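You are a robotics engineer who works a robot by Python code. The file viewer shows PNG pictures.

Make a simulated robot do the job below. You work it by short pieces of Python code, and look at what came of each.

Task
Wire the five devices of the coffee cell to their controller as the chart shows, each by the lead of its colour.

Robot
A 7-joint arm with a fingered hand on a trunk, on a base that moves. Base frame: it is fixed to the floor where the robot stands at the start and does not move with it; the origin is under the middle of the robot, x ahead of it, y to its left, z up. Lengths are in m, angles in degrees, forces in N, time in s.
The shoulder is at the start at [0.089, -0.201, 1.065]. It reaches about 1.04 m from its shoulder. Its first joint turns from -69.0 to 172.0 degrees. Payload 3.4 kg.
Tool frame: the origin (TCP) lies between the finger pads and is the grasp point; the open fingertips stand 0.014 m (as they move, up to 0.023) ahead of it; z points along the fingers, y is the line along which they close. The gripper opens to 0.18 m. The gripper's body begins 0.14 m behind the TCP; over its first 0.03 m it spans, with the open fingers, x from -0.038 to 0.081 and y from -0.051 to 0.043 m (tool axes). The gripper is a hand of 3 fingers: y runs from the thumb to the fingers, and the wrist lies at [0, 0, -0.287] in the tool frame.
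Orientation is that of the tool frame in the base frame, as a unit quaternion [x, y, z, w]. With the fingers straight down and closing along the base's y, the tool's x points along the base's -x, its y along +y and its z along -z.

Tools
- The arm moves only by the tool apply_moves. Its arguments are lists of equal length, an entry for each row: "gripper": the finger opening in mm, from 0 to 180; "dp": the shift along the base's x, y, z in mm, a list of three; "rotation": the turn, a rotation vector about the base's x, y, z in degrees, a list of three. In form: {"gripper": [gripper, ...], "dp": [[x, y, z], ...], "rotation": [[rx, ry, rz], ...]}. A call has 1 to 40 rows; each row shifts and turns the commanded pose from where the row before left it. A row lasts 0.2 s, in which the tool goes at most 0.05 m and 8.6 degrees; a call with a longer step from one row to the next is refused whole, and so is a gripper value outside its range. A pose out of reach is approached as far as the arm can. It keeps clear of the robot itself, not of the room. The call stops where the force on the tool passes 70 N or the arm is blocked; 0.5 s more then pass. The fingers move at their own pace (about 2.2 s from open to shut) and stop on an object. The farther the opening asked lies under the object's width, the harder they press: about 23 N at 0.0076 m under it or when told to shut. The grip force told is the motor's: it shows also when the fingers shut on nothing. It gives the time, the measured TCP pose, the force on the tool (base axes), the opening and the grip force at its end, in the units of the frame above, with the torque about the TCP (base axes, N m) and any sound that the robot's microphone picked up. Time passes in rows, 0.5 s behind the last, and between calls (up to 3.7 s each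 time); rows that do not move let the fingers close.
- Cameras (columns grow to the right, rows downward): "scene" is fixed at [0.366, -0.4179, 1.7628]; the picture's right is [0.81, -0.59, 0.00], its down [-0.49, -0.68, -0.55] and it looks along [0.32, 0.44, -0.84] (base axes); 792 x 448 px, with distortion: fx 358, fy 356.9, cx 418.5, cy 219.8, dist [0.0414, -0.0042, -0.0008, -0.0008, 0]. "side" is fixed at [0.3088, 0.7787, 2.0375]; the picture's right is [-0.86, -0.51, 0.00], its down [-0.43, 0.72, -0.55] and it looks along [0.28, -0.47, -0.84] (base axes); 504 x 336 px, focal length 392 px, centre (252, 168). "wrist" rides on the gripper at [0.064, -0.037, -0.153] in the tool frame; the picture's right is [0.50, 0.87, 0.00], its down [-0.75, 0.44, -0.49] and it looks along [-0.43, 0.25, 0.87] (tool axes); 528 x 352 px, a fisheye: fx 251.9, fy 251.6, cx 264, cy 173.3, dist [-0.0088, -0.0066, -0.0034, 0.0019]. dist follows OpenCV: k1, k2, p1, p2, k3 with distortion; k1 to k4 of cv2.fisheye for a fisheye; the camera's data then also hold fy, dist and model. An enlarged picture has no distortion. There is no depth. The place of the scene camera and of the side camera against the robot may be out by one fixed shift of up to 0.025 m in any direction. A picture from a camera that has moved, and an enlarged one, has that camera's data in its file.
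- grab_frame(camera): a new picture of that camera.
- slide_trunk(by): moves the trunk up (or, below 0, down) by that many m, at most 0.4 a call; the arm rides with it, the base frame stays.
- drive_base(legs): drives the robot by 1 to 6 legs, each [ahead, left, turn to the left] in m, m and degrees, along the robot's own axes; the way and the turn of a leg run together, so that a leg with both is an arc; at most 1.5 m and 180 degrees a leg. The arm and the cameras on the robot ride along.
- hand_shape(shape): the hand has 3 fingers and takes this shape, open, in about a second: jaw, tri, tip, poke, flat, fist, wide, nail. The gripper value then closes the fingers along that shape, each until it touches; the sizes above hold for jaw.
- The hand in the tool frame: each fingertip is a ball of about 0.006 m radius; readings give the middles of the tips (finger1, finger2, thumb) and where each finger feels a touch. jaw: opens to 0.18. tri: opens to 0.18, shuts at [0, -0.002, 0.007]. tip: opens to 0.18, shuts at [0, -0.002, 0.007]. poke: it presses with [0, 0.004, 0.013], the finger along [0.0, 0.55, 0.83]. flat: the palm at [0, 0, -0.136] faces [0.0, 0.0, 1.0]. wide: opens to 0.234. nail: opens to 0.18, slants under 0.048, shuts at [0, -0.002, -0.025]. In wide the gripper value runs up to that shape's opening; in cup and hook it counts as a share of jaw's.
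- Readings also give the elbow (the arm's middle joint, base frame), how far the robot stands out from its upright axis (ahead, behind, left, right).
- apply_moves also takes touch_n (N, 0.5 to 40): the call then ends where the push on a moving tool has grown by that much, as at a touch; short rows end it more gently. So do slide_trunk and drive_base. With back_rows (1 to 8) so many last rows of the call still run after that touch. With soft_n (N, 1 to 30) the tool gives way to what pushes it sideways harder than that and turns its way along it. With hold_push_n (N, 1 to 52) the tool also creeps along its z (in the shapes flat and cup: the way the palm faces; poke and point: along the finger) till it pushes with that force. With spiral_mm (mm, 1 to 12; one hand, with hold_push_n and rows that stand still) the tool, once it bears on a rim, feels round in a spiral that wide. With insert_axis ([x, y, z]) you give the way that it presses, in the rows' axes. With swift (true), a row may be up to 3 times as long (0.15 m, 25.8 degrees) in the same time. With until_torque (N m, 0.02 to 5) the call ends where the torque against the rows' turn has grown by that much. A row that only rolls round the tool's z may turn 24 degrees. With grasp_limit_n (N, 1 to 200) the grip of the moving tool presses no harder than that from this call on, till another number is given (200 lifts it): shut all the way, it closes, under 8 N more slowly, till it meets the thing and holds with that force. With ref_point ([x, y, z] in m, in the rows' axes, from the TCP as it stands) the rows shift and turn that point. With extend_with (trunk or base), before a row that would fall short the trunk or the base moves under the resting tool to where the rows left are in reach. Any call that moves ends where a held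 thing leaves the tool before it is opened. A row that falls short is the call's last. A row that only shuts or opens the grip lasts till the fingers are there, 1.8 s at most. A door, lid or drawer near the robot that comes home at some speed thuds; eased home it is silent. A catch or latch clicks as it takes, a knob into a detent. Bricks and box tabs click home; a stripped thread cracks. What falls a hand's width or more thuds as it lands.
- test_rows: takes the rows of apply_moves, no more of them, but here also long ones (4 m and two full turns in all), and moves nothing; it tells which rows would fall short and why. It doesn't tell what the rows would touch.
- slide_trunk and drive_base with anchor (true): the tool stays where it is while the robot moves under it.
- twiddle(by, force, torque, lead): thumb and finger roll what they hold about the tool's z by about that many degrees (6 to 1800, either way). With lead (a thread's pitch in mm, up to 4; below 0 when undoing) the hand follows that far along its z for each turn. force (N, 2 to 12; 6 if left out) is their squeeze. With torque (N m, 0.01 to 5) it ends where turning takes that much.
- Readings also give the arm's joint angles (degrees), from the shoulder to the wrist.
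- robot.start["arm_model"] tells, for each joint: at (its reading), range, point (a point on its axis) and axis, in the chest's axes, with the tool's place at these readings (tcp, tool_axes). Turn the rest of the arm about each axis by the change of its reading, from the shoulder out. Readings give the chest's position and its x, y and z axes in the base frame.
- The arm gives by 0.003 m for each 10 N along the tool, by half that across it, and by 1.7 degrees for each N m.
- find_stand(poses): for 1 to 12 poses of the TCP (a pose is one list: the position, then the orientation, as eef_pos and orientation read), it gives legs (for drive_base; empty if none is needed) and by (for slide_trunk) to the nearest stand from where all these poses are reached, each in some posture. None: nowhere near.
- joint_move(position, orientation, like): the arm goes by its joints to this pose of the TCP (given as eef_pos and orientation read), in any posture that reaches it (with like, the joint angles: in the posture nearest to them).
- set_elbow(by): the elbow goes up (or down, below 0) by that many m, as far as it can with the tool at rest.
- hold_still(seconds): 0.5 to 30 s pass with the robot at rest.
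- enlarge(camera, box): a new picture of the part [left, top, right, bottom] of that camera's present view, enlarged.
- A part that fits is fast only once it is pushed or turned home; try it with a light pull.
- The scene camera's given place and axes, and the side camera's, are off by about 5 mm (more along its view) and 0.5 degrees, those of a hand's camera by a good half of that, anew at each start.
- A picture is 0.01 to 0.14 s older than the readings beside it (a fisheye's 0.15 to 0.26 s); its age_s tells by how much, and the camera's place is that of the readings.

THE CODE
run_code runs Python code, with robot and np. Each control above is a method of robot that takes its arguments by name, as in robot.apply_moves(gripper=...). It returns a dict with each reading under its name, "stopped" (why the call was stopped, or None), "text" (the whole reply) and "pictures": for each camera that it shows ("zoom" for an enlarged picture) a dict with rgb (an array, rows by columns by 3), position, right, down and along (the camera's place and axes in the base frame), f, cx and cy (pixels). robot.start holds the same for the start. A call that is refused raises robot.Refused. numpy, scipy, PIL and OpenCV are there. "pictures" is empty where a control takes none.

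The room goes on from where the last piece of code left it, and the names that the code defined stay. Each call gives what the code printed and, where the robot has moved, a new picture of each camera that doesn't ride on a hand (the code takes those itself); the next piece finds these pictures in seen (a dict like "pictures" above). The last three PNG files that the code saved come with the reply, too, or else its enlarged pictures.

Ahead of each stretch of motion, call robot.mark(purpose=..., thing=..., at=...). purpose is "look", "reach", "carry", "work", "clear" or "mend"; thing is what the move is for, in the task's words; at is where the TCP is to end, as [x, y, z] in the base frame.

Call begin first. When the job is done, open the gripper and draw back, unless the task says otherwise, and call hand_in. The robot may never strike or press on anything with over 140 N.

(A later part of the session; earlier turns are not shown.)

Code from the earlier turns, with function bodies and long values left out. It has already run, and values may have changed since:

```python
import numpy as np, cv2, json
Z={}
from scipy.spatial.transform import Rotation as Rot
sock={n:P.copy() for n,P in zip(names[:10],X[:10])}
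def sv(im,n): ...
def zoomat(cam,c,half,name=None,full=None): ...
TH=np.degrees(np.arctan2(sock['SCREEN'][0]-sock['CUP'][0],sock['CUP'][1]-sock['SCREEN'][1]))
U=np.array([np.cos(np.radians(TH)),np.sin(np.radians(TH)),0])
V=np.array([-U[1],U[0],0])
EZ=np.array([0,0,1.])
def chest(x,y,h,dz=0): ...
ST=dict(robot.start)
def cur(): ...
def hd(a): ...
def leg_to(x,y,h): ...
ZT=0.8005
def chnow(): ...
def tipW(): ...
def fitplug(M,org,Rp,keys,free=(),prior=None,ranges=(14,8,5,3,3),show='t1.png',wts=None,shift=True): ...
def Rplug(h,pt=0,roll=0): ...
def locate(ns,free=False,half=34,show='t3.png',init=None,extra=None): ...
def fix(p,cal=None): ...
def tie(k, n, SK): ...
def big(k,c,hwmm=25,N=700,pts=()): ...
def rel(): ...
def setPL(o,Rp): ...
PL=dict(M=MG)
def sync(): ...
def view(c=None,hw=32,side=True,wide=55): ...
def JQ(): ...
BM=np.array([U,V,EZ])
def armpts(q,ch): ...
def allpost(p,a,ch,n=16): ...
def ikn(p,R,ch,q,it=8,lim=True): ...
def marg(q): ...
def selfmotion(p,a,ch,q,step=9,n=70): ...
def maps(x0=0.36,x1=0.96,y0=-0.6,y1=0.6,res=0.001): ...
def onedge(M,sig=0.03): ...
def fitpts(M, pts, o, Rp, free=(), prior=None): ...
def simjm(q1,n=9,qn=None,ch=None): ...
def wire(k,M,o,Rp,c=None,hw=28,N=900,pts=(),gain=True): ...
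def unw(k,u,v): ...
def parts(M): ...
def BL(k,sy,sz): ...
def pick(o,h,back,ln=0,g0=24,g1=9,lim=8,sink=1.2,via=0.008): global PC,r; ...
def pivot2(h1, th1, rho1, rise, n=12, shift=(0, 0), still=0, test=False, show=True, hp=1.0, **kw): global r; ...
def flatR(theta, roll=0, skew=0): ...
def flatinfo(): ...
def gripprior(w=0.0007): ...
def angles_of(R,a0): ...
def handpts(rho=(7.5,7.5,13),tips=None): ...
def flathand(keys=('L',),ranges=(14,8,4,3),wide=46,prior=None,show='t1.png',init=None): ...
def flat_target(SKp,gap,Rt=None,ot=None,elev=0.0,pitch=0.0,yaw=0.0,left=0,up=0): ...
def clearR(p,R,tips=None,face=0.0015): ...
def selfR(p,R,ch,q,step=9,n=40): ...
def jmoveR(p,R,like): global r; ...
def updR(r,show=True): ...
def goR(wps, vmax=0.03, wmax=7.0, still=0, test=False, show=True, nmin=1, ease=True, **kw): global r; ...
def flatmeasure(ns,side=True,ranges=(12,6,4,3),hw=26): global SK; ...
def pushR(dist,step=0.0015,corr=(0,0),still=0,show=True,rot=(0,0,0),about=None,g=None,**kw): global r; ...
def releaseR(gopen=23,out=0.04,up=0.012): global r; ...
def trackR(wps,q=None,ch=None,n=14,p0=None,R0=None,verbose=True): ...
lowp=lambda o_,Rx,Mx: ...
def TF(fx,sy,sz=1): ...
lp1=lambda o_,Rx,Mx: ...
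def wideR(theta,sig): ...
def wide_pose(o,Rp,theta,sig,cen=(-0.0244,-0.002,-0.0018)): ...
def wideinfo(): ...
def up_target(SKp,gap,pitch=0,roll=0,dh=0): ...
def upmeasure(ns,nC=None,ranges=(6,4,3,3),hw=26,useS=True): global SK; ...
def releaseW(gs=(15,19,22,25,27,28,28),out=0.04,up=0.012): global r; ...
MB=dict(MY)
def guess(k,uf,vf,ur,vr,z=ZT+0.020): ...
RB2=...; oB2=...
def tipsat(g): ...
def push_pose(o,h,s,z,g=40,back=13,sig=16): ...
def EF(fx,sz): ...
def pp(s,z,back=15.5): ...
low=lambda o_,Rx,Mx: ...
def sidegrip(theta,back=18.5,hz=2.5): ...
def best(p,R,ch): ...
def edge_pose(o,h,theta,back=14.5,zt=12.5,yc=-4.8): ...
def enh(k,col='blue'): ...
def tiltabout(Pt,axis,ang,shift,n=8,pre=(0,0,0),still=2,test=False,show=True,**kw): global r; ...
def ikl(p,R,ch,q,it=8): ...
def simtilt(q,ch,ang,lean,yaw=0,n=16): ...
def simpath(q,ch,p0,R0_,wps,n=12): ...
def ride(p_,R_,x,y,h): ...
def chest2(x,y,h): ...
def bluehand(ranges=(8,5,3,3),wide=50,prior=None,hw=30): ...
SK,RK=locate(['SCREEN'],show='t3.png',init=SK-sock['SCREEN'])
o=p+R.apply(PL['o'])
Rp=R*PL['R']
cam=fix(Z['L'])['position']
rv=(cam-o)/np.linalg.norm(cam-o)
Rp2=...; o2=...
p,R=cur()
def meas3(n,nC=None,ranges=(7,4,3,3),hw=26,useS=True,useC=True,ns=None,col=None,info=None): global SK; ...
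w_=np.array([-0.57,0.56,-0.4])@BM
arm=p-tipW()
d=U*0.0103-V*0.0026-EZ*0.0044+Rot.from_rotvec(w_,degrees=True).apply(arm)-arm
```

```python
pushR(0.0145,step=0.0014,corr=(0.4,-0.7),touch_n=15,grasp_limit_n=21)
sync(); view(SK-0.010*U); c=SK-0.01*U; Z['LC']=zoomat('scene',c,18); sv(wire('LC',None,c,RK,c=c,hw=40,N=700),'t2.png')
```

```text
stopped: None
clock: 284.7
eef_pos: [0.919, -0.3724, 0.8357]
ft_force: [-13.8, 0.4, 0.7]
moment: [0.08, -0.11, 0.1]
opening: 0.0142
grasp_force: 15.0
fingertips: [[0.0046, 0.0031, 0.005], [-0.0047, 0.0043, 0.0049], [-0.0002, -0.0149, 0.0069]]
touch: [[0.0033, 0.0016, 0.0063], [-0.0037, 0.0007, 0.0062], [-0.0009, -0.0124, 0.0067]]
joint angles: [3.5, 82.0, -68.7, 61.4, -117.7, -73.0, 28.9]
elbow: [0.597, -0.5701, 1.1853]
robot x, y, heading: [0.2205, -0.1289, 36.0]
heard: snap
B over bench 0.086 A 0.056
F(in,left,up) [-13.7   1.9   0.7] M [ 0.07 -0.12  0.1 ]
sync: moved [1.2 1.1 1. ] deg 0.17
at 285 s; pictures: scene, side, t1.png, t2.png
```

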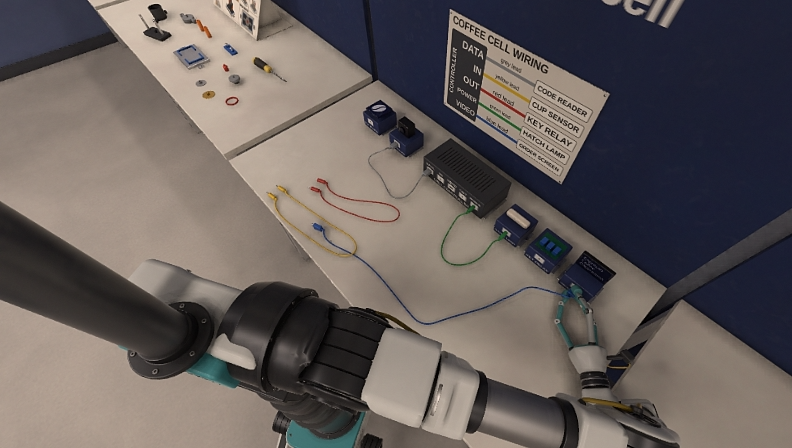

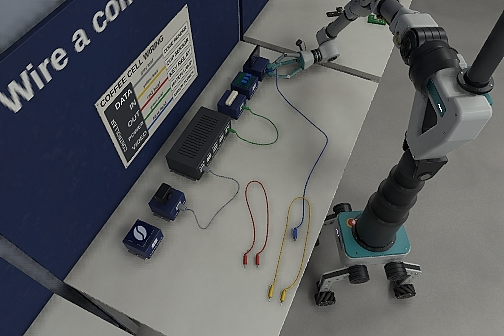

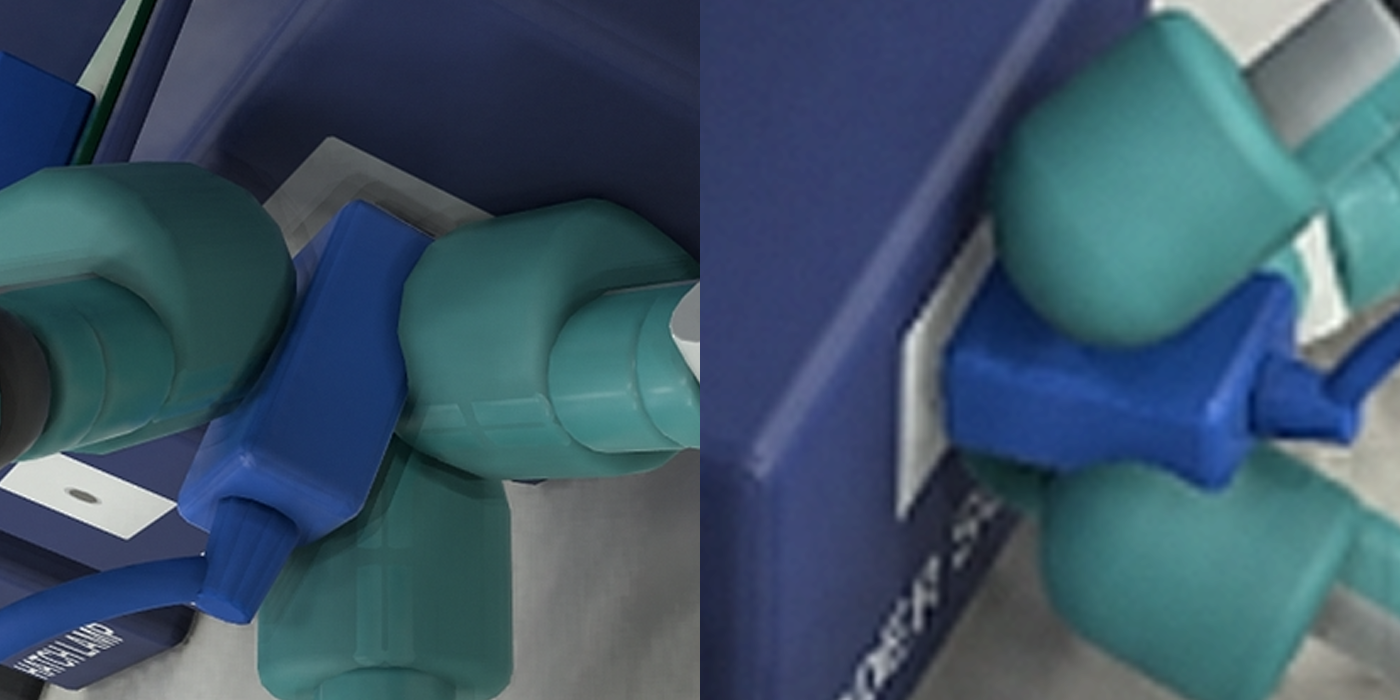

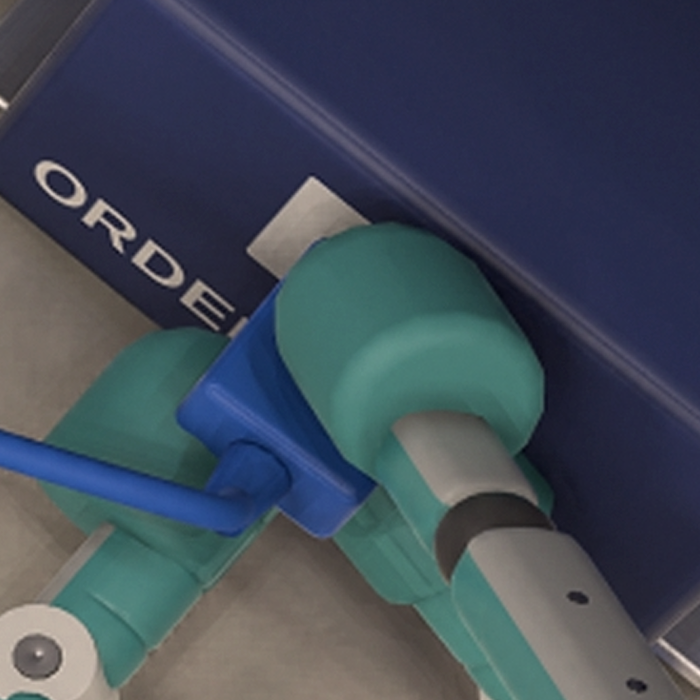

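```python
pushR(-0.0115,step=0.002,still=2,corr=(0,0.3))
sync(); view(SK-0.010*U)
```

```text
stopped: None
clock: 286.4
eef_pos: [0.9175, -0.3707, 0.8355]
ft_force: [2.6, 2.0, -1.6]
mean force: [2.42, 2.17, -1.93]
moment: [-0.01, 0.03, 0.02]
opening: 0.0141
grasp_force: 15.4
fingertips: [[0.0066, 0.0039, 0.0063], [-0.0041, 0.0041, 0.005], [-0.0002, -0.0149, 0.0069]]
touch: [[0.0054, 0.001, 0.0062], [-0.0025, 0.0015, 0.0073], [-0.0004, -0.0123, 0.007]]
joint angles: [2.6, 82.9, -68.9, 63.3, -116.1, -73.0, 27.3]
elbow: [0.5967, -0.5693, 1.1879]
robot x, y, heading: [0.2207, -0.1288, 36.0]
B over bench 0.085 A 0.056
F(in,left,up) [ 2.6  1.9 -1.9] M [-0.01  0.03  0.02]
sync: moved [-1.  -0.1 -0.6] deg 0.27
at 286 s; pictures: scene, side, t1.png
```

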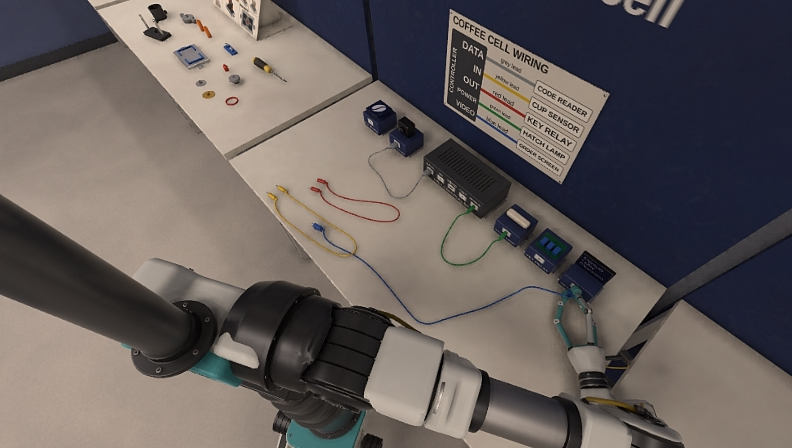

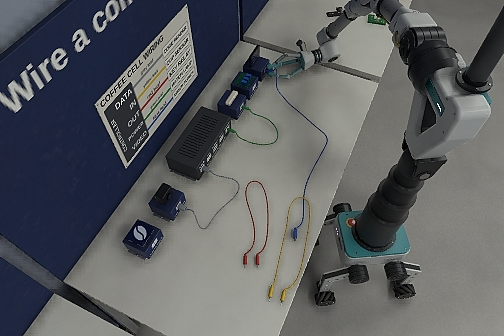

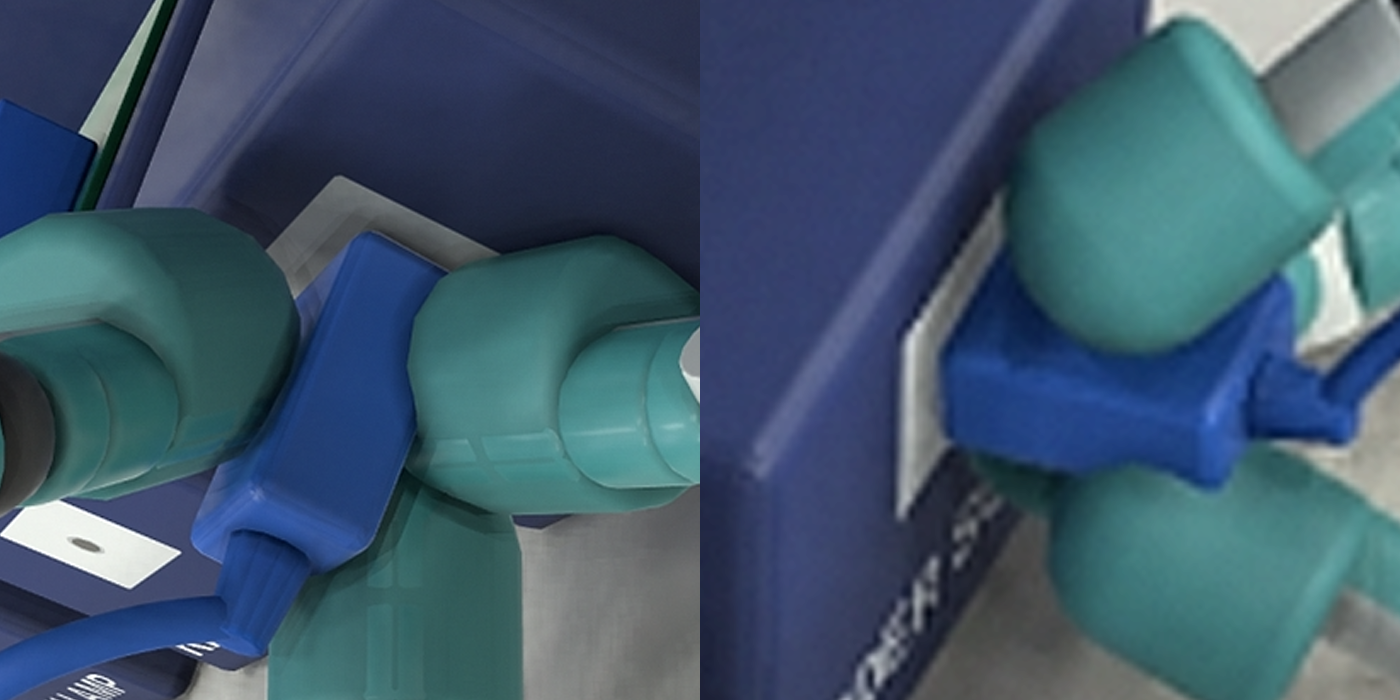

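```python
p,R=cur(); robot.mark(purpose='clear',thing='blue plug in ORDER SCREEN socket',at=[float(x) for x in p-R.apply([0,0,0.04])-0.010*U+[0,0,0.012]])
releaseR(gopen=26)
sync(); view(SK-0.010*U)
B2=oB2-0.012*hd(117); Z['b2c']=zoomat('scene',B2,22); Z['b2s']=zoomat('side',B2,20)
sv(np.hstack([wire(k,MB,oB2,RB2,c=B2,hw=70,N=750) for k in ('b2c','b2s')]),'t2.png')
```

```text
stopped: None
clock: 288.4
eef_pos: [0.8797, -0.4057, 0.8509]
ft_force: [0.1, 0.4, -0.1]
moment: [0.0, 0.01, -0.02]
opening: 0.0263
grasp_force: 0.1
fingertips: [[0.0175, 0.0079, 0.007], [-0.016, 0.0103, 0.0072], [-0.0007, -0.0188, 0.0068]]
joint angles: [-3.2, 86.8, -71.8, 66.7, -111.2, -80.0, 24.6]
elbow: [0.5926, -0.5789, 1.2112]
robot x, y, heading: [0.2205, -0.1289, 36.0]
B over bench 0.097 A 0.071
sync: moved [ 0.1  1.5 -1.1] deg 0.21
at 288 s; pictures: scene, side, t1.png, t2.png
```

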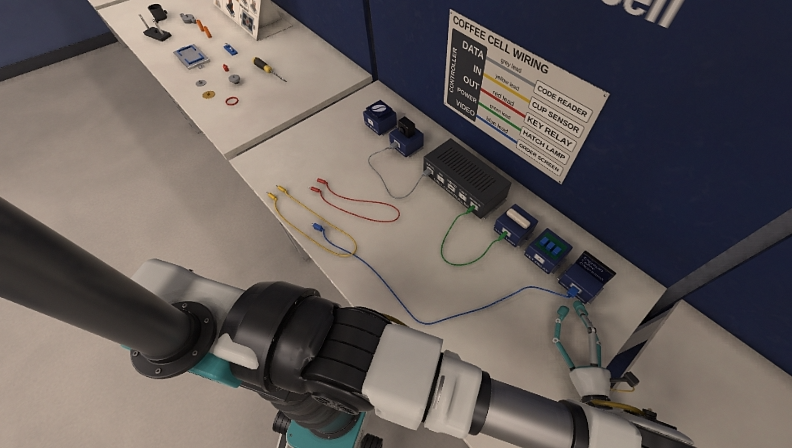

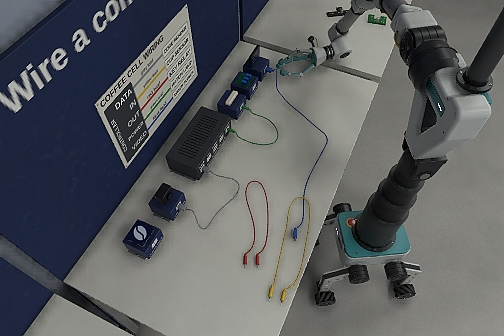

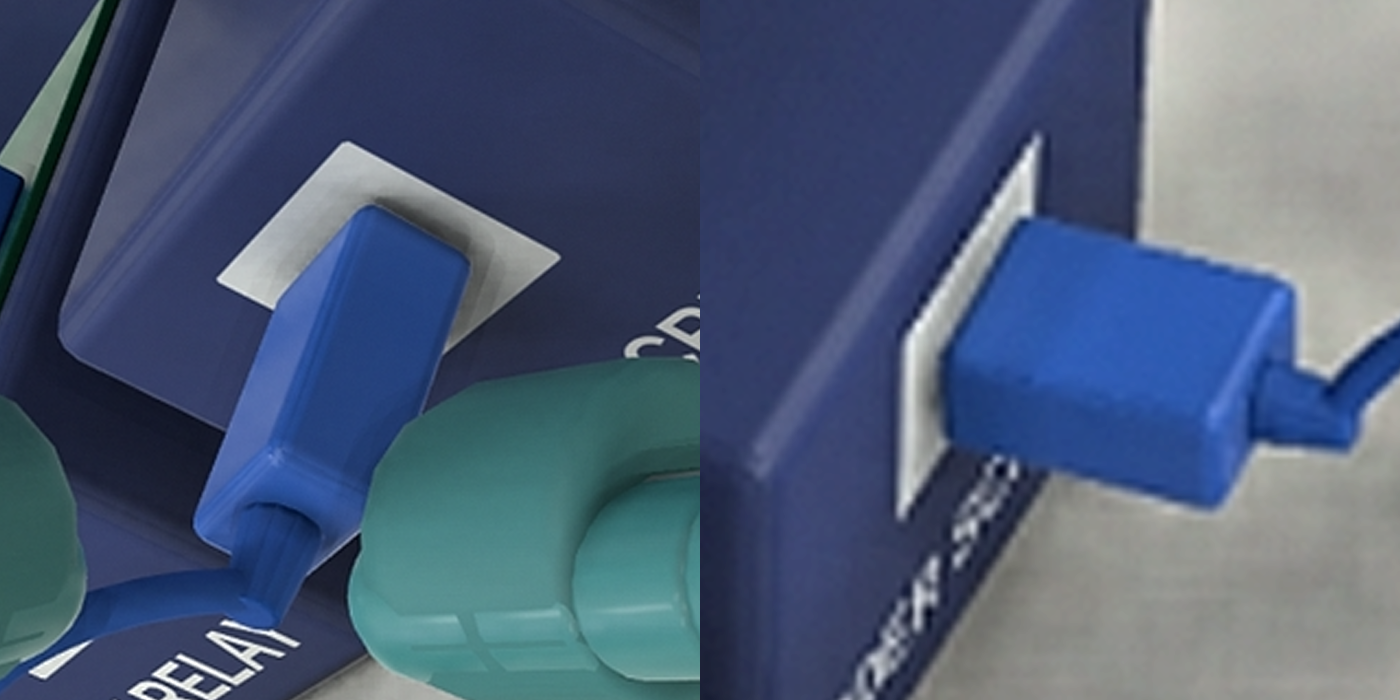

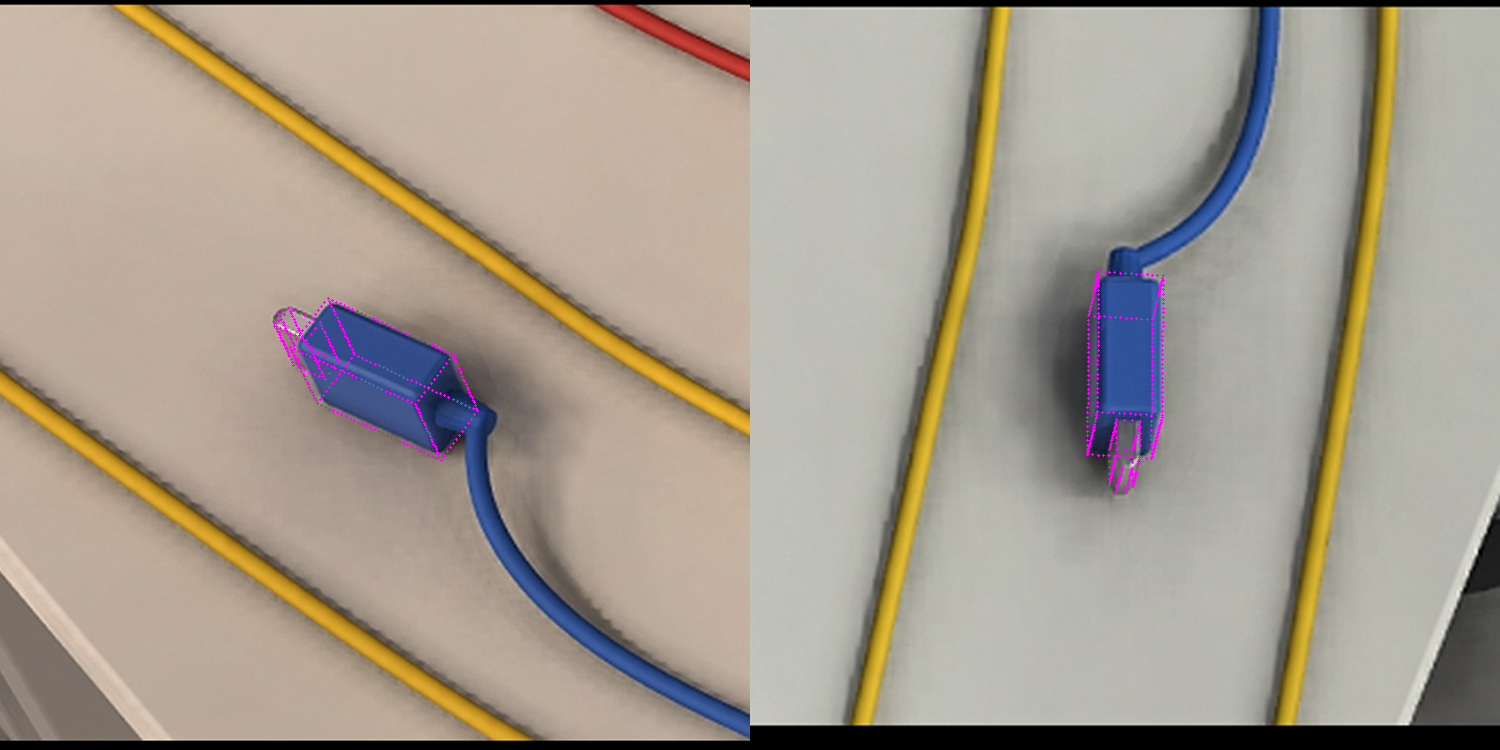

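```python
def thumb_pose(o,h,s,z,g=32,back=19,sig=16,al=0,tip=None):
    R=Rplug(h)*wideR(al,sig).inv(); P=np.array(o,float)-back/1000*hd(h)+s/1000*hd(h+90); P[2]=ZT+z/1000; return P-R.apply(tipsat(g)[2] if tip is None else tip),R
p,R=cur(); t2,R2=thumb_pose(oB2,117,3,42)
Rup=Rplug(40)*wideR(12,0).inv(); pu=np.array([0.74,-0.22,0.93])
tV,RV=wide_pose(sock['VIDEO'],Rplug(TH),24,14); tO,RO=wide_pose(sock['OUT'],Rplug(TH),24,0); tR,RR_=wide_pose(sock['RELAY'],Rplug(TH),24,0); tI,RI=wide_pose(sock['IN'],Rplug(TH),24,0); tC,RC=wide_pose(sock['CUP'],Rplug(TH),24,0)
up=lambda x,y,h,th=0:(np.array([x,y,0.82]),Rplug(h)*wideR(th,0).inv())
a=simpath(JQ(),chnow(),p,R,[(p+[-0.03,0,0.05],R),(pu,Rup)]); print(a)
for (x,y,h) in [(0.15,0.12,36),(0.14,0.2,36),(0.17,0.15,25),(0.12,0.15,45)]:
    p0,R0r=ride(pu,Rup,x,y,h)
    seq=[(t2,R2),(tV,RV),up(0.56,0.40,121),(tR,RR_),up(0.53,0.385,121),(tO,RO),up(0.44,0.46,105),(tI,RI),up(0.405,0.45,105),(tC,RC)]
    o_=simpath(a[-1][0],chest2(x,y,h),p0,R0r,seq,n=16); print((x,y,h),[(b[1],b[2]) for b in o_],o_[0][0],max(b[4] for b in o_))
```

```text
[(array([  -6.,   95.,  -75.,   77., -107.,  -83.,   21.]), 32, 1, np.float64(0.097), np.float64(0.0)), (array([ -32.,  166.,  -22.,  128., -126.,   -9.,    8.]), -19, 10, np.float64(0.169), np.float64(0.0))]
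(0.15, 0.12, 36) [(-58, 4), (-54, 10), (-73, 10), (-68, 9), (-76, 11), (-73, 8), (-92, 12), (-89, 7), (-94, 8), (-93, 10)] [ -44.  205.   14.  124. -129.   -9.    2.] 0.0
(0.14, 0.2, 36) [(-42, 3), (-37, 6), (-63, 8), (-56, 9), (-64, 10), (-59, 6), (-86, 14), (-82, 10), (-87, 11), (-86, 10)] [ -47.  189.   11.  133. -133.    3.   -8.] 0.0
(0.17, 0.15, 25) [(-65, 4), (-60, 10), (-80, 9), (-75, 8), (-83, 10), (-79, 8), (-98, 10), (-96, 7), (-99, 8), (-99, 10)] [ -41.  212.   21.  124. -129.   -9.   -0.] 0.0
(0.12, 0.15, 45) [(-41, 2), (-36, 7), (-58, 9), (-52, 9), (-61, 10), (-56, 6), (-81, 14), (-78, 10), (-83, 19), (-82, 10)] [ -47.  188.    6.  130. -132.   -1.   -4.] 0.0
at 288 s; pictures: none, as the robot has not moved
```

```python
for pu,hu in (([0.83,-0.38,0.94],40),([0.83,-0.33,0.92],60),([0.80,-0.40,0.92],80)):
  pu=np.array(pu); Rup=Rplug(hu)*wideR(20,0).inv(); a=simpath(JQ(),chnow(),p,R,[(p+[-0.02,0,0.04],R),(pu,Rup)]); print(pu,hu,a[-1])
  for (x,y,h) in [(0.15,0.12,36),(0.12,0.2,36),(0.12,0.15,45)]:
    p0,R0r=ride(pu,Rup,x,y,h)
    seq=[(t2,R2),(tV,RV),up(0.56,0.40,121),(tR,RR_),up(0.53,0.385,121),(tO,RO),up(0.44,0.46,105),(tI,RI),up(0.405,0.45,105),(tC,RC)]
    o_=simpath(a[-1][0],chest2(x,y,h),p0,R0r,seq,n=16); print('   ',(x,y,h),[b[1] for b in o_],o_[0][0],max(b[4] for b in o_))
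```

```text
[ 0.83 -0.38  0.94] 40 (array([ -23.,  146.,  -43.,  114., -141.,  -19.,   -3.]), 1, 6, np.float64(0.161), np.float64(0.0))
    (0.15, 0.12, 36) [-59, -54, -73, -68, -77, -73, -92, -89, -94, -93] [ -44.  206.   13.  124. -127.  -10.   -0.] 0.0
    (0.12, 0.2, 36) [-43, -38, -61, -55, -63, -58, -83, -79, -86, -84] [ -47.  190.    8.  131. -133.    0.   -9.] 0.0
    (0.12, 0.15, 45) [-41, -36, -59, -53, -62, -57, -27, -25, -82, -81] [ -47.  188.    6.  130. -131.   -1.   -6.] 0.0
[ 0.83 -0.33  0.92] 60 (array([ -24.,  142.,  -34.,  113., -160.,  -18.,   -1.]), 4, 6, np.float64(0.156), np.float64(0.0))
    (0.15, 0.12, 36) [-56, -52, -68, -63, -70, -67, -88, -85, -91, -90] [ -44.  203.   16.  126. -139.   -6.   12.] 0.0
    (0.12, 0.2, 36) [-43, -38, -57, -51, -59, -54, -77, -73, -80, -79] [ -47.  190.   10.  133. -145.    2.    4.] 0.0
    (0.12, 0.15, 45) [-41, -36, -54, -48, -56, -52, -75, -71, -79, -78] [ -47.  188.    8.  132. -142.    1.    7.] 0.0
[ 0.8  -0.4   0.92] 80 (array([ -15.,  135.,  -44.,  110., -175.,  -30.,  -16.]), -11, 8, np.float64(0.152), np.float64(0.0))
    (0.15, 0.12, 36) [-56, -52, -67, -62, -70, -66, -87, -84, -90, -89] [ -44.  203.   17.  126. -141.   -6.   13.] 0.0
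    (0.12, 0.2, 36) [-43, -38, -57, -51, -58, -54, -77, -73, -80, -78] [ -47.  190.   10.  133. -147.    2.    5.] 0.0
    (0.12, 0.15, 45) [-41, -36, -53, -48, -56, -51, -74, -71, -78, -77] [ -47.  188.    8.  132. -144.    2.    9.] 0.0
at 288 s; pictures: none, as the robot has not moved
```

```python
pl_=p+[-0.04,0,0.075]; a=simpath(JQ(),chnow(),p,R,[(pl_,R)]); print(a)
t2h=t2+[0,0,0.03]
for (x,y,h) in [(0.15,0.10,36),(0.13,0.17,36),(0.11,0.22,36),(0.16,0.15,22)]:
    ch=chest2(x,y,h); S=selfR(t2h,R2,ch,[-20,110,-20,120,-80,45,-100],step=12,n=14); S=[s for s in S if s[2]>1.15]
    if not S: print((x,y,h),'none'); continue
    S.sort(key=lambda s:-s[1]); q_=S[0][0]
    seq=[(t2,R2),(tV,RV),up(0.56,0.40,121),(tR,RR_),up(0.53,0.385,121),(tO,RO),up(0.44,0.46,105),(tI,RI),up(0.405,0.45,105),(tC,RC)]
    o_=simpath(q_,ch,t2h,R2,seq,n=16); print((x,y,h),q_.round(0),round(S[0][1]),round(S[0][2],2),[b[1] for b in o_],max(b[4] for b in o_))
```

```text
[(array([  -7.,   99.,  -76.,   82., -105.,  -85.,   19.]), 30, 2, np.float64(0.099), np.float64(0.0))]
(0.15, 0.1, 36) none
(0.13, 0.17, 36) [-62. 139.  41. 127. -92.  54. -77.] 4 1.38 [0, 1, -11, -8, -12, -8, -25, -22, -28, -27] 0.0
(0.11, 0.22, 36) [-58. 130.  34. 130. -94.  54. -84.] 8 1.37 [4, 6, -7, -5, -6, -2, -20, -16, -23, -21] 0.0
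(0.16, 0.15, 22) none
at 288 s; pictures: none, as the robot has not moved
```

```python
seq=[(t2,R2),(tV,RV),up(0.56,0.40,121),(tR,RR_),up(0.53,0.385,121),(tO,RO),up(0.44,0.46,105),(tI,RI),up(0.405,0.45,105),(tC,RC)]
def bestq(p_,R_,ch,zmin=1.1):
    S=[]
    for seed in ([-20,110,-20,120,-80,45,-100],[10,120,-40,110,-60,60,-100]):
        S+=[s for s in selfR(p_,R_,ch,seed,step=14,n=10) if s[2]>zmin]
    S.sort(key=lambda s:-s[1]); return S[0] if S else None
import time; t0_=time.time()
for dz,cf in ((0.2,chest2),(0,lambda x,y,h:chest(x,y,h,0))):
  for (x,y,h) in [(0.05,0.1,36),(0.03,0.22,36),(0.08,0.2,55),(0.1,0.1,55),(0.05,0.25,15),(0.12,0.3,36)]:
    ch=cf(x,y,h); b=bestq(t2h,R2,ch)
    if b is None: print(dz,(x,y,h),'none'); continue
    o_=simpath(b[0],ch,t2h,R2,seq,n=12); print(dz,(x,y,h),b[0].round(0),round(b[1]),round(b[2],2),[c[1] for c in o_],max(c[4] for c in o_))
print(time.time()-t0_)
```

```text
0.2 (0.05, 0.1, 36) [-64. 144.  41. 109. -79.  53. -94.] 2 1.38 [-2, -3, -16, -13, -14, -12, -27, -22, -28, -36] 0.022
0.2 (0.03, 0.22, 36) [ -48.  136.   17.  119.  -79.   42. -104.] 11 1.43 [9, 8, -6, -2, -5, -3, -16, -11, -18, -21] 0.0
0.2 (0.08, 0.2, 55) [-31. 134.  -8. 134. -92.  31. -81.] 10 1.47 [10, 13, 6, 13, -1, 2, -20, -19, -26, -25] 0.0
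0.2 (0.1, 0.1, 55) [-54. 125.  30. 127. -92.  55. -74.] 12 1.37 [7, 10, 13, 16, -5, -2, -73, -69, -76, -74] 0.0
0.2 (0.05, 0.25, 15) [ -66.  146.   44.  111.  -82.   54. -109.] 0 1.37 [-3, -13, -20, -40, -31, -21, -27, -22, -28, -44] 0.0
0.2 (0.12, 0.3, 36) [-39. 140.   3. 138. -97.  32. -84.] 6 1.47 [6, 11, -3, 5, -3, 3, -16, -10, -19, -16] 0.0
0 (0.05, 0.1, 36) [-47. 130.  71. 120. -72.  85. -90.] 17 1.19 [16, 17, -3, 6, -3, 3, -17, -11, -19, -23] 0.0
0 (0.03, 0.22, 36) [ -48.  107.   76.  129.  -75.   95. -100.] 15 1.13 [14, 14, 8, 10, 10, 12, 1, 7, -1, -3] 0.0
0 (0.08, 0.2, 55) [ 81. 100. -48. 143. -71.  99. -90.] 1 1.1 [-1, 2, 11, 8, 4, 11, -12, -10, 4, 7] 0.0
0 (0.1, 0.1, 55) [-56. 106.  86. 136. -74.  97. -73.] 8 1.11 [6, 7, 3, 5, 6, 8, 5, 7, 2, 5] 0.0
0 (0.05, 0.25, 15) [ -51.  132.   77.  122.  -73.   86. -105.] 15 1.18 [12, 8, -9, 0, -8, -2, -22, -16, -22, -30] 0.0
0 (0.12, 0.3, 36) none
4.174463748931885
at 288 s; pictures: none, as the robot has not moved
```

```python
pl_=p+[-0.04,0,0.09]; a=simpath(JQ(),chnow(),p,R,[(pl_,R)]); stn=(0.09,0.16,52); ch=chest2(*stn)
t2h=t2+[0,0,0.035]; b=bestq(t2h,R2,ch); print(b); print([c[1] for c in simpath(b[0],ch,t2h,R2,seq,n=12)])
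simjm(b[0],qn=a[-1][0],ch=ch)
```

```text
(array([-41.1812, 130.1346,  11.6463, 130.7627, -89.9379,  43.5041, -78.9478]), np.float64(13.237253452780806), np.float64(1.4292452955575383), np.float64(0.3710845605642965))
[13, 16, -2, 3, -2, 2, -17, -14, -73, -71]
   [0.76  0.062 0.939] z-axis [ 0.41  0.91 -0.06] elbow [ 0.58 -0.17  1.31] A [ 0.64 -0.2   0.96] B [ 0.7  -0.22  0.98] lowest 0.905
   [0.785 0.11  0.922] z-axis [ 0.43  0.88 -0.21] elbow [ 0.58 -0.16  1.33] A [ 0.66 -0.14  0.98] B [ 0.72 -0.17  1.  ] lowest 0.892
   [0.791 0.161 0.906] z-axis [ 0.42  0.83 -0.36] elbow [ 0.59 -0.14  1.35] A [ 0.67 -0.08  1.01] B [ 0.73 -0.1   1.03] lowest 0.882
   [0.775 0.21  0.892] z-axis [ 0.37  0.78 -0.51] elbow [ 0.59 -0.12  1.37] A [ 0.67 -0.01  1.04] B [ 0.73 -0.03  1.05] lowest 0.87
   [0.737 0.252 0.878] z-axis [ 0.28  0.69 -0.66] elbow [ 0.6  -0.09  1.39] A [0.66 0.05 1.07] B [0.72 0.04 1.08] lowest 0.861
   [0.681 0.28  0.868] z-axis [ 0.17  0.58 -0.8 ] elbow [ 0.6  -0.07  1.4 ] A [0.63 0.11 1.1 ] B [0.7  0.11 1.11] lowest 0.851
   [0.614 0.288 0.864] z-axis [ 0.07  0.42 -0.91] elbow [ 0.61 -0.04  1.42] A [0.59 0.17 1.12] B [0.66 0.17 1.13] lowest 0.848
   [0.547 0.275 0.869] z-axis [ 0.01  0.22 -0.98] elbow [ 0.61 -0.    1.42] A [0.55 0.21 1.15] B [0.61 0.23 1.15] lowest 0.853
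   [0.491 0.243 0.885] z-axis [-0.  0. -1.] elbow [0.61 0.03 1.43] A [0.49 0.24 1.17] B [0.55 0.27 1.17] lowest 0.87
at 288 s; pictures: none, as the robot has not moved
```

```python
robot.mark(purpose='reach',thing='second blue lead plug',at=[float(x) for x in t2])
goR([(p+[-0.04,0,0.10],R,32)],vmax=0.035,show=False,grasp_limit_n=8)
r=robot.drive_base(legs=[leg_to(*stn)]); updR(r,False); print(r['stopped'],r['robot x, y, heading'])
t2h=t2+[0,0,0.035]; b=bestq(t2h,R2,chnow()); jmoveR(t2h,R2,b[0])
goR([(t2,R2,32)],vmax=0.015,still=2,show=False)
sync(); Z['L']=zoomat('wrist',oB2-0.012*hd(117),55)
oB2w,RB2w,_=fitplug(MB,oB2,Rplug(117,0,90),[enh('L')],prior=onedge(MB,0.002),ranges=(24,12,6,3),show='t2.png')
sv(wire('L',MB,oB2w,RB2w,hw=45),'t1.png'); print(ST['fingertips'])
```

```text
B over bench 0.192 A 0.172
B over bench 0.191 A 0.171
None [0.0938, 0.158, 52.5]
stopped: None
clock: 296.9
eef_pos: [0.4909, 0.2431, 0.8821]
ft_force: [0.0, -0.3, 0.3]
moment: [-0.04, 0.0, -0.01]
opening: 0.0303
grasp_force: 0.0
fingertips: [[0.0194, 0.0107, 0.007], [-0.0191, 0.0116, 0.0069], [-0.0001, -0.0223, 0.0073]]
joint angles: [-40.8, 131.9, 11.0, 131.6, -90.0, 42.2, -76.8]
elbow: [0.6123, 0.0435, 1.4395]
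robot x, y, heading: [0.0942, 0.1577, 52.5]
B over bench 0.374 A 0.374
B over bench 0.342 A 0.342
sync: moved [ 0.1 -2.9 -1.5] deg 0.26
front [0.4635 0.2572 0.8104] heading 117.5 pitch -0.0 width axis rise 90.0 pts [81] med res 0.33 offs mm [] {}
[[0.0194, 0.0107, 0.007], [-0.0191, 0.0116, 0.0069], [-0.0001, -0.0223, 0.0073]]
at 298 s; pictures: scene, side, t2.png, t1.png
```

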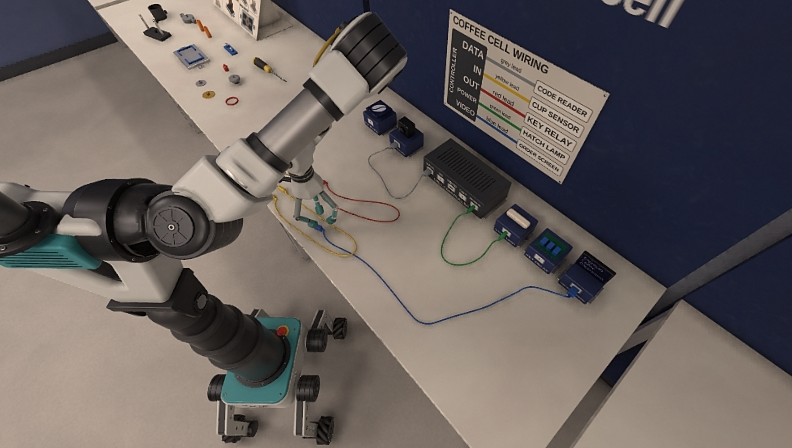

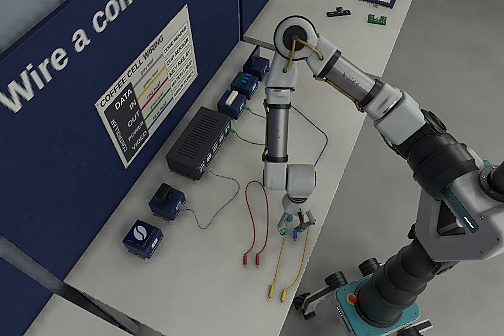

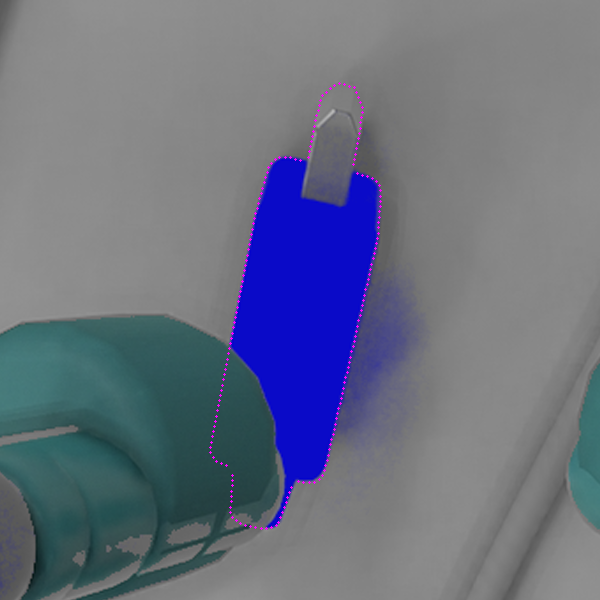

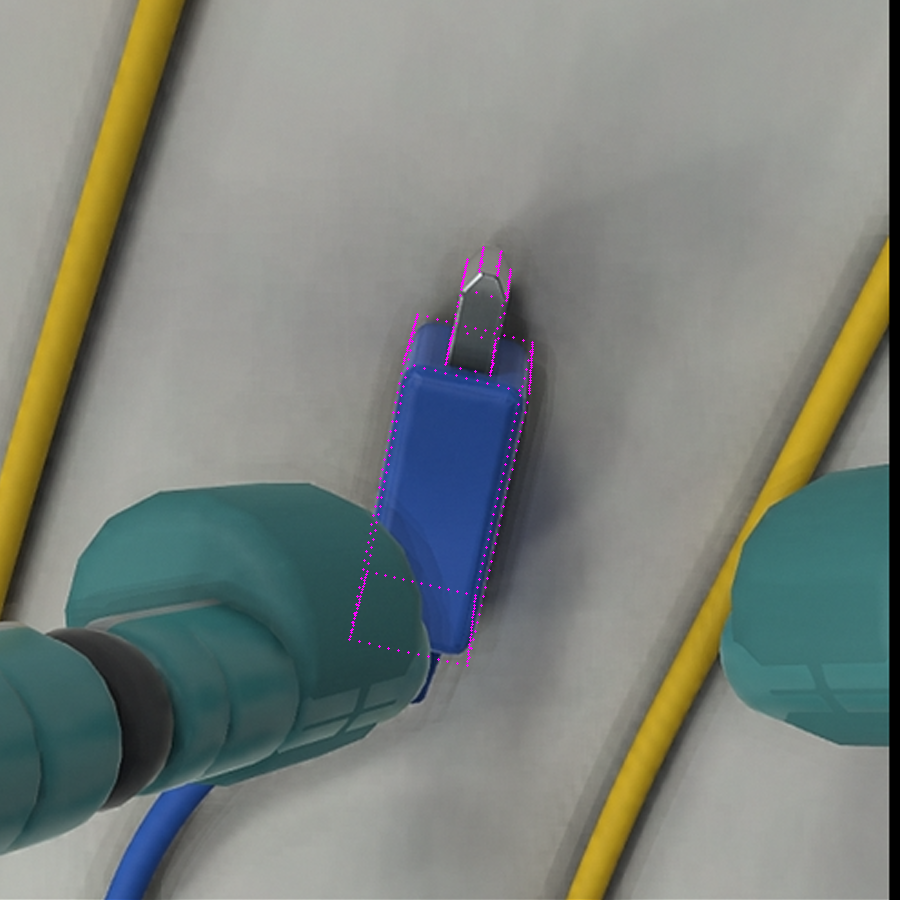

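```python
hB=117.5; tt=np.array(ST['fingertips'][2]); tp=lambda s,z:thumb_pose(oB2w,hB,s,z,tip=tt)[0]; R2=thumb_pose(oB2w,hB,0,0)[1]
robot.mark(purpose='work',thing='roll the blue plug flat for its socket',at=[float(x) for x in tp(27,11.5)])
goR([(tp(2.5,31),R2,None),(tp(2.5,22),R2,None)],vmax=0.004,ease=False,touch_n=1.5,show=True)
sync(); p,R=cur(); Pth=p+R.apply(tt); s0=(Pth-oB2w)@hd(hB+90)*1000; z0=(Pth[2]-ZT)*1000; print('thumb s,z',s0,z0)
c=oB2w-0.014*hd(hB); Z['L']=zoomat('wrist',c,55); Z['LS']=zoomat('side',c,14); Z['LC']=zoomat('scene',c,14)
sv(np.hstack([wire(k,None,c,R2,c=c,hw=42,N=620,pts=[Pth]) for k in ('L','LS','LC')]),'t1.png')
```

```text
stopped: stopped in row 6: the force on the tool changed by as much as was asked; the commanded pose now lies on the row's line, as far along as the tool got
clock: 300.0
eef_pos: [0.491, 0.2448, 0.836]
ft_force: [0.5, -0.9, 1.8]
moment: [0.02, 0.06, 0.0]
opening: 0.0305
grasp_force: 0.0
fingertips: [[0.0194, 0.0107, 0.007], [-0.0191, 0.0116, 0.0069], [-0.0001, -0.0223, 0.0073]]
touch: [-, -, [0.0017, -0.0236, 0.0136]]
joint angles: [-51.1, 134.2, 13.8, 128.4, -98.0, 38.5, -70.3]
elbow: [0.6275, 0.081, 1.4039]
robot x, y, heading: [0.0942, 0.1577, 52.5]
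B over bench 0.325 A 0.325
sync: moved [ 0.5 -0.1  0.3] deg 0.16
thumb s,z 2.3334920207898957 28.48934824259375
at 300 s; pictures: scene, side, t1.png
```

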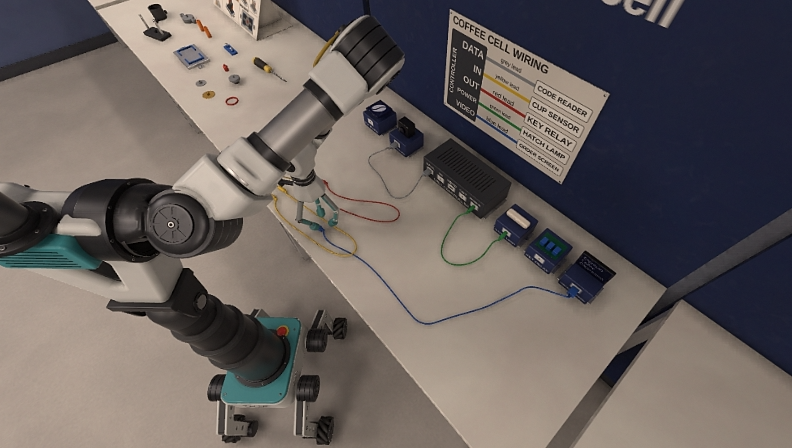

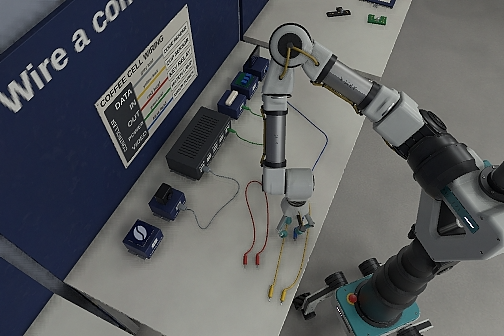

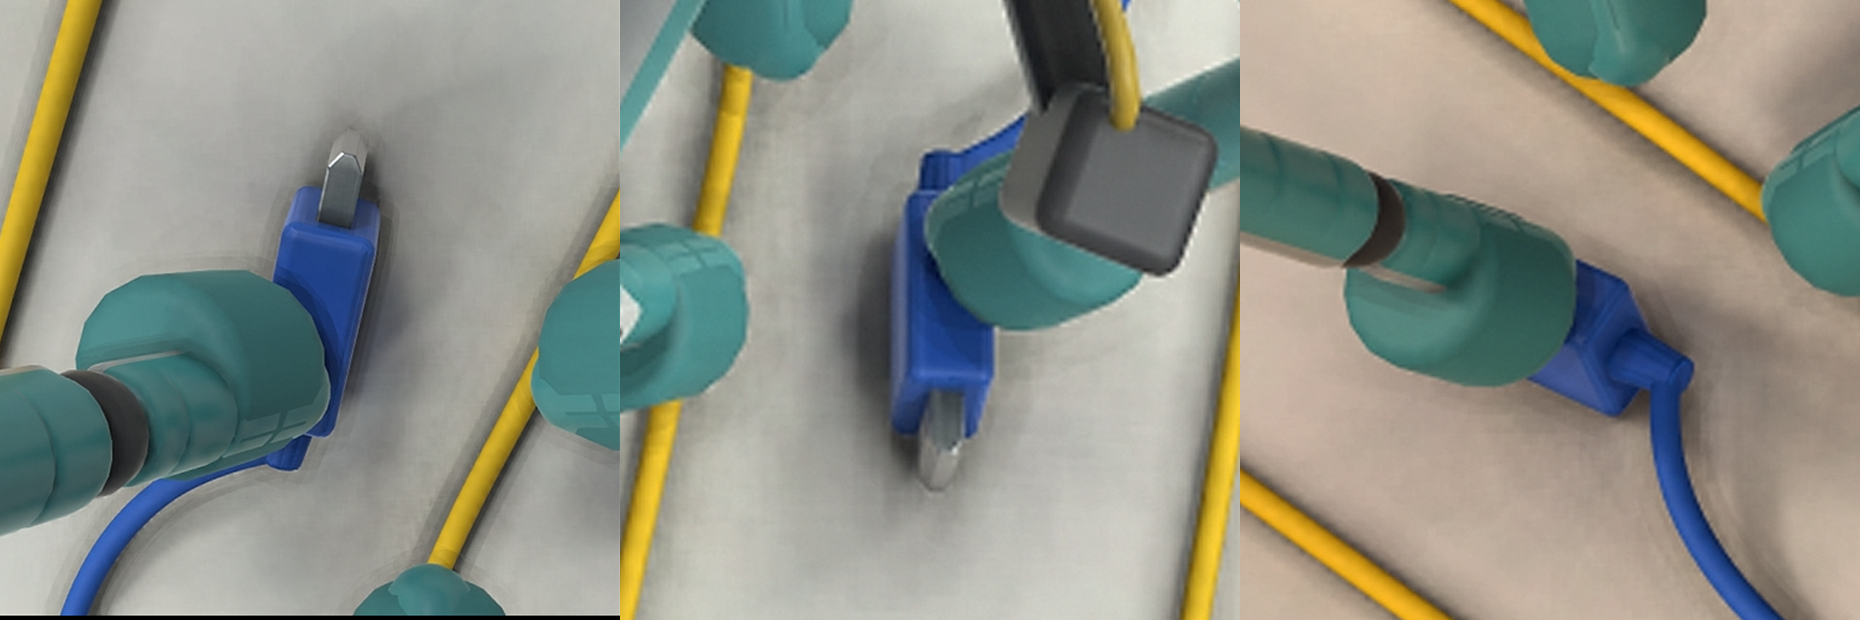

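```python
def look3(c,hw=42):
    sync(); Z['L']=zoomat('wrist',c,55); Z['LS']=zoomat('side',c,14); Z['LC']=zoomat('scene',c,14)
    sv(np.hstack([wire(k,None,c,R2,c=c,hw=hw,N=620) for k in ('L','LS','LC')]),'t1.png')
goR([(tp(8,28.4),R2,None),(tp(13,27.5),R2,None),(tp(17.5,25.2),R2,None),(tp(21.5,21.5),R2,None)],vmax=0.0028,ease=False,still=1)
c=oB2w-0.014*hd(hB)+0.010*hd(hB+90); look3(c)
```

```text
stopped: None
clock: 302.6
eef_pos: [0.4753, 0.2357, 0.8281]
ft_force: [-0.7, -0.1, -0.9]
moment: [-0.03, 0.01, 0.0]
opening: 0.0309
grasp_force: 0.0
fingertips: [[0.0194, 0.0107, 0.007], [-0.0191, 0.0116, 0.0069], [-0.0001, -0.0223, 0.0073]]
joint angles: [-53.5, 134.7, 15.4, 130.9, -103.1, 39.1, -63.2]
elbow: [0.6276, 0.0855, 1.3995]
robot x, y, heading: [0.0942, 0.1577, 52.5]
B over bench 0.318 A 0.317
sync: moved [ 0.9 -0.9 -0.7] deg 0.22
at 303 s; pictures: scene, side, t1.png
```

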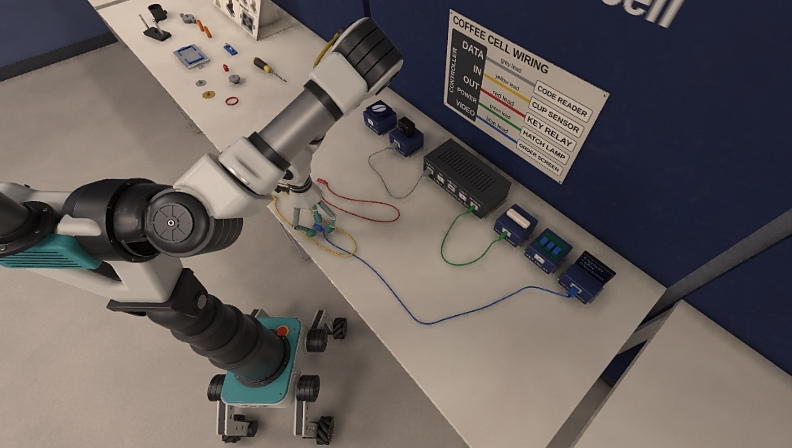

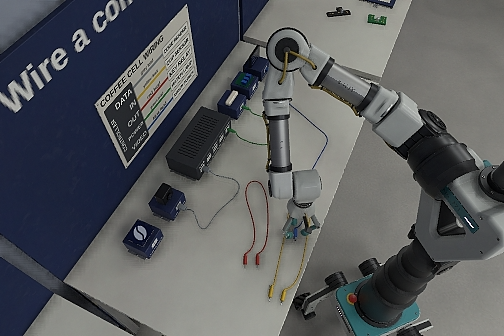

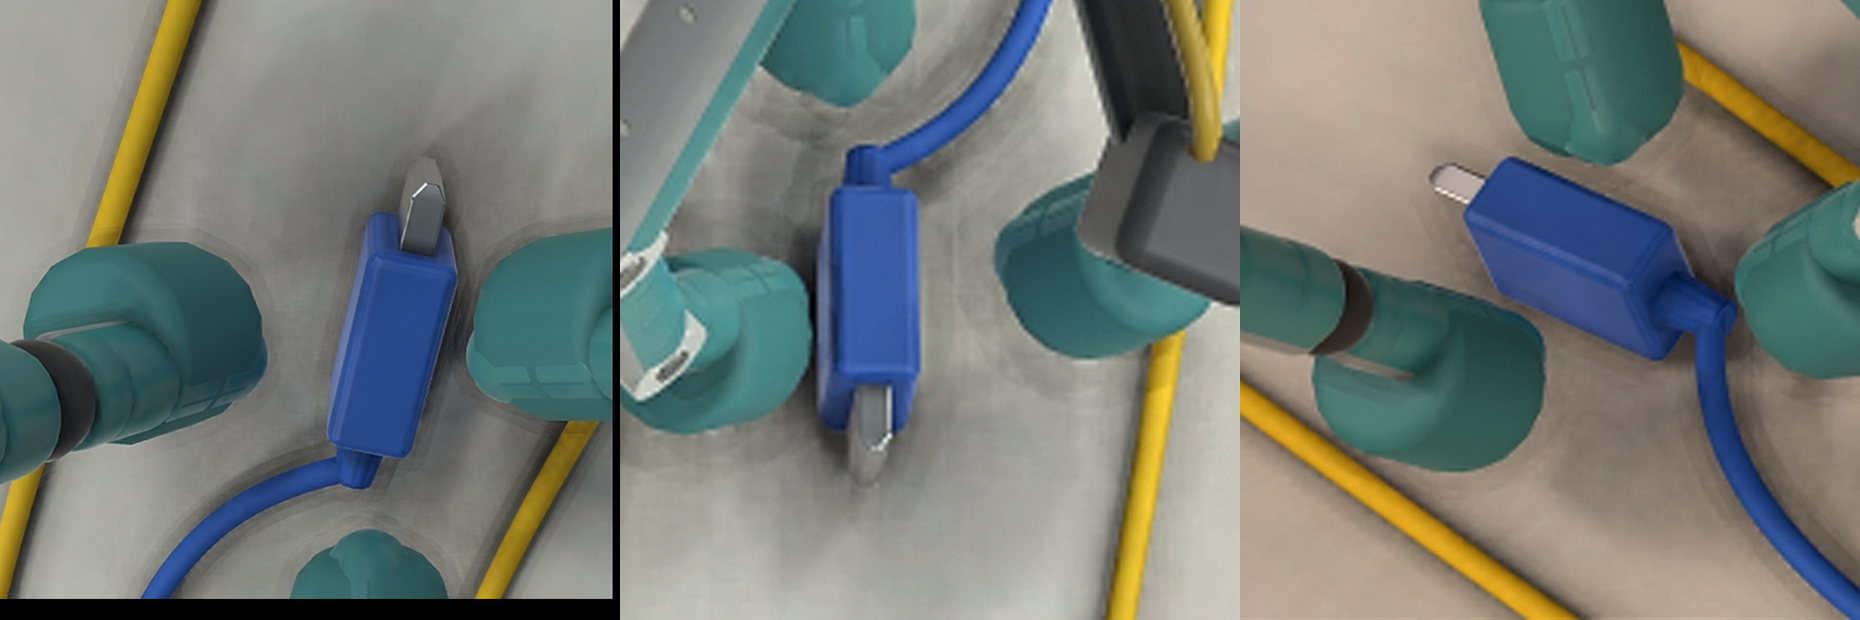

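```python
o1,Rp1,_=fitplug(MB,oB2w,Rplug(hB,0,90),[enh('L')],prior=onedge(MB,0.002),ranges=(16,8,4,3),show='t2.png')
p,R=cur(); print('moved (ahead,left)',(o1-oB2w)@hd(hB)*1000,(o1-oB2w)@hd(hB+90)*1000)
print([( round(float((p+R.apply(t_)-o1)@hd(hB)*1000),1), round(float((p+R.apply(t_)-o1)@hd(hB+90)*1000),1), round(float((p+R.apply(t_))[2]-ZT)*1000,1)) for t_ in np.array(ST['fingertips'])])
o3,_,_=fitplug(MB,o1,Rp1,[enh('L')],ranges=(4,3),show=None)
```

```text
front [0.4648 0.2569 0.8104] heading 118.5 pitch -0.0 width axis rise 90.0 pts [122] med res 0.39 offs mm [] {}
moved (ahead,left) -0.9185690260624882 -1.004207287150737
[(-9.2, -15.7, 20.0), (-46.4, -5.7, 20.0), (-18.6, 21.5, 19.6)]
front [0.4649 0.2568 0.8098] heading 118.3 pitch -0.6 width axis rise 89.4 pts [124] med res 0.32 offs mm [] {}
at 303 s; pictures: t2.png
```

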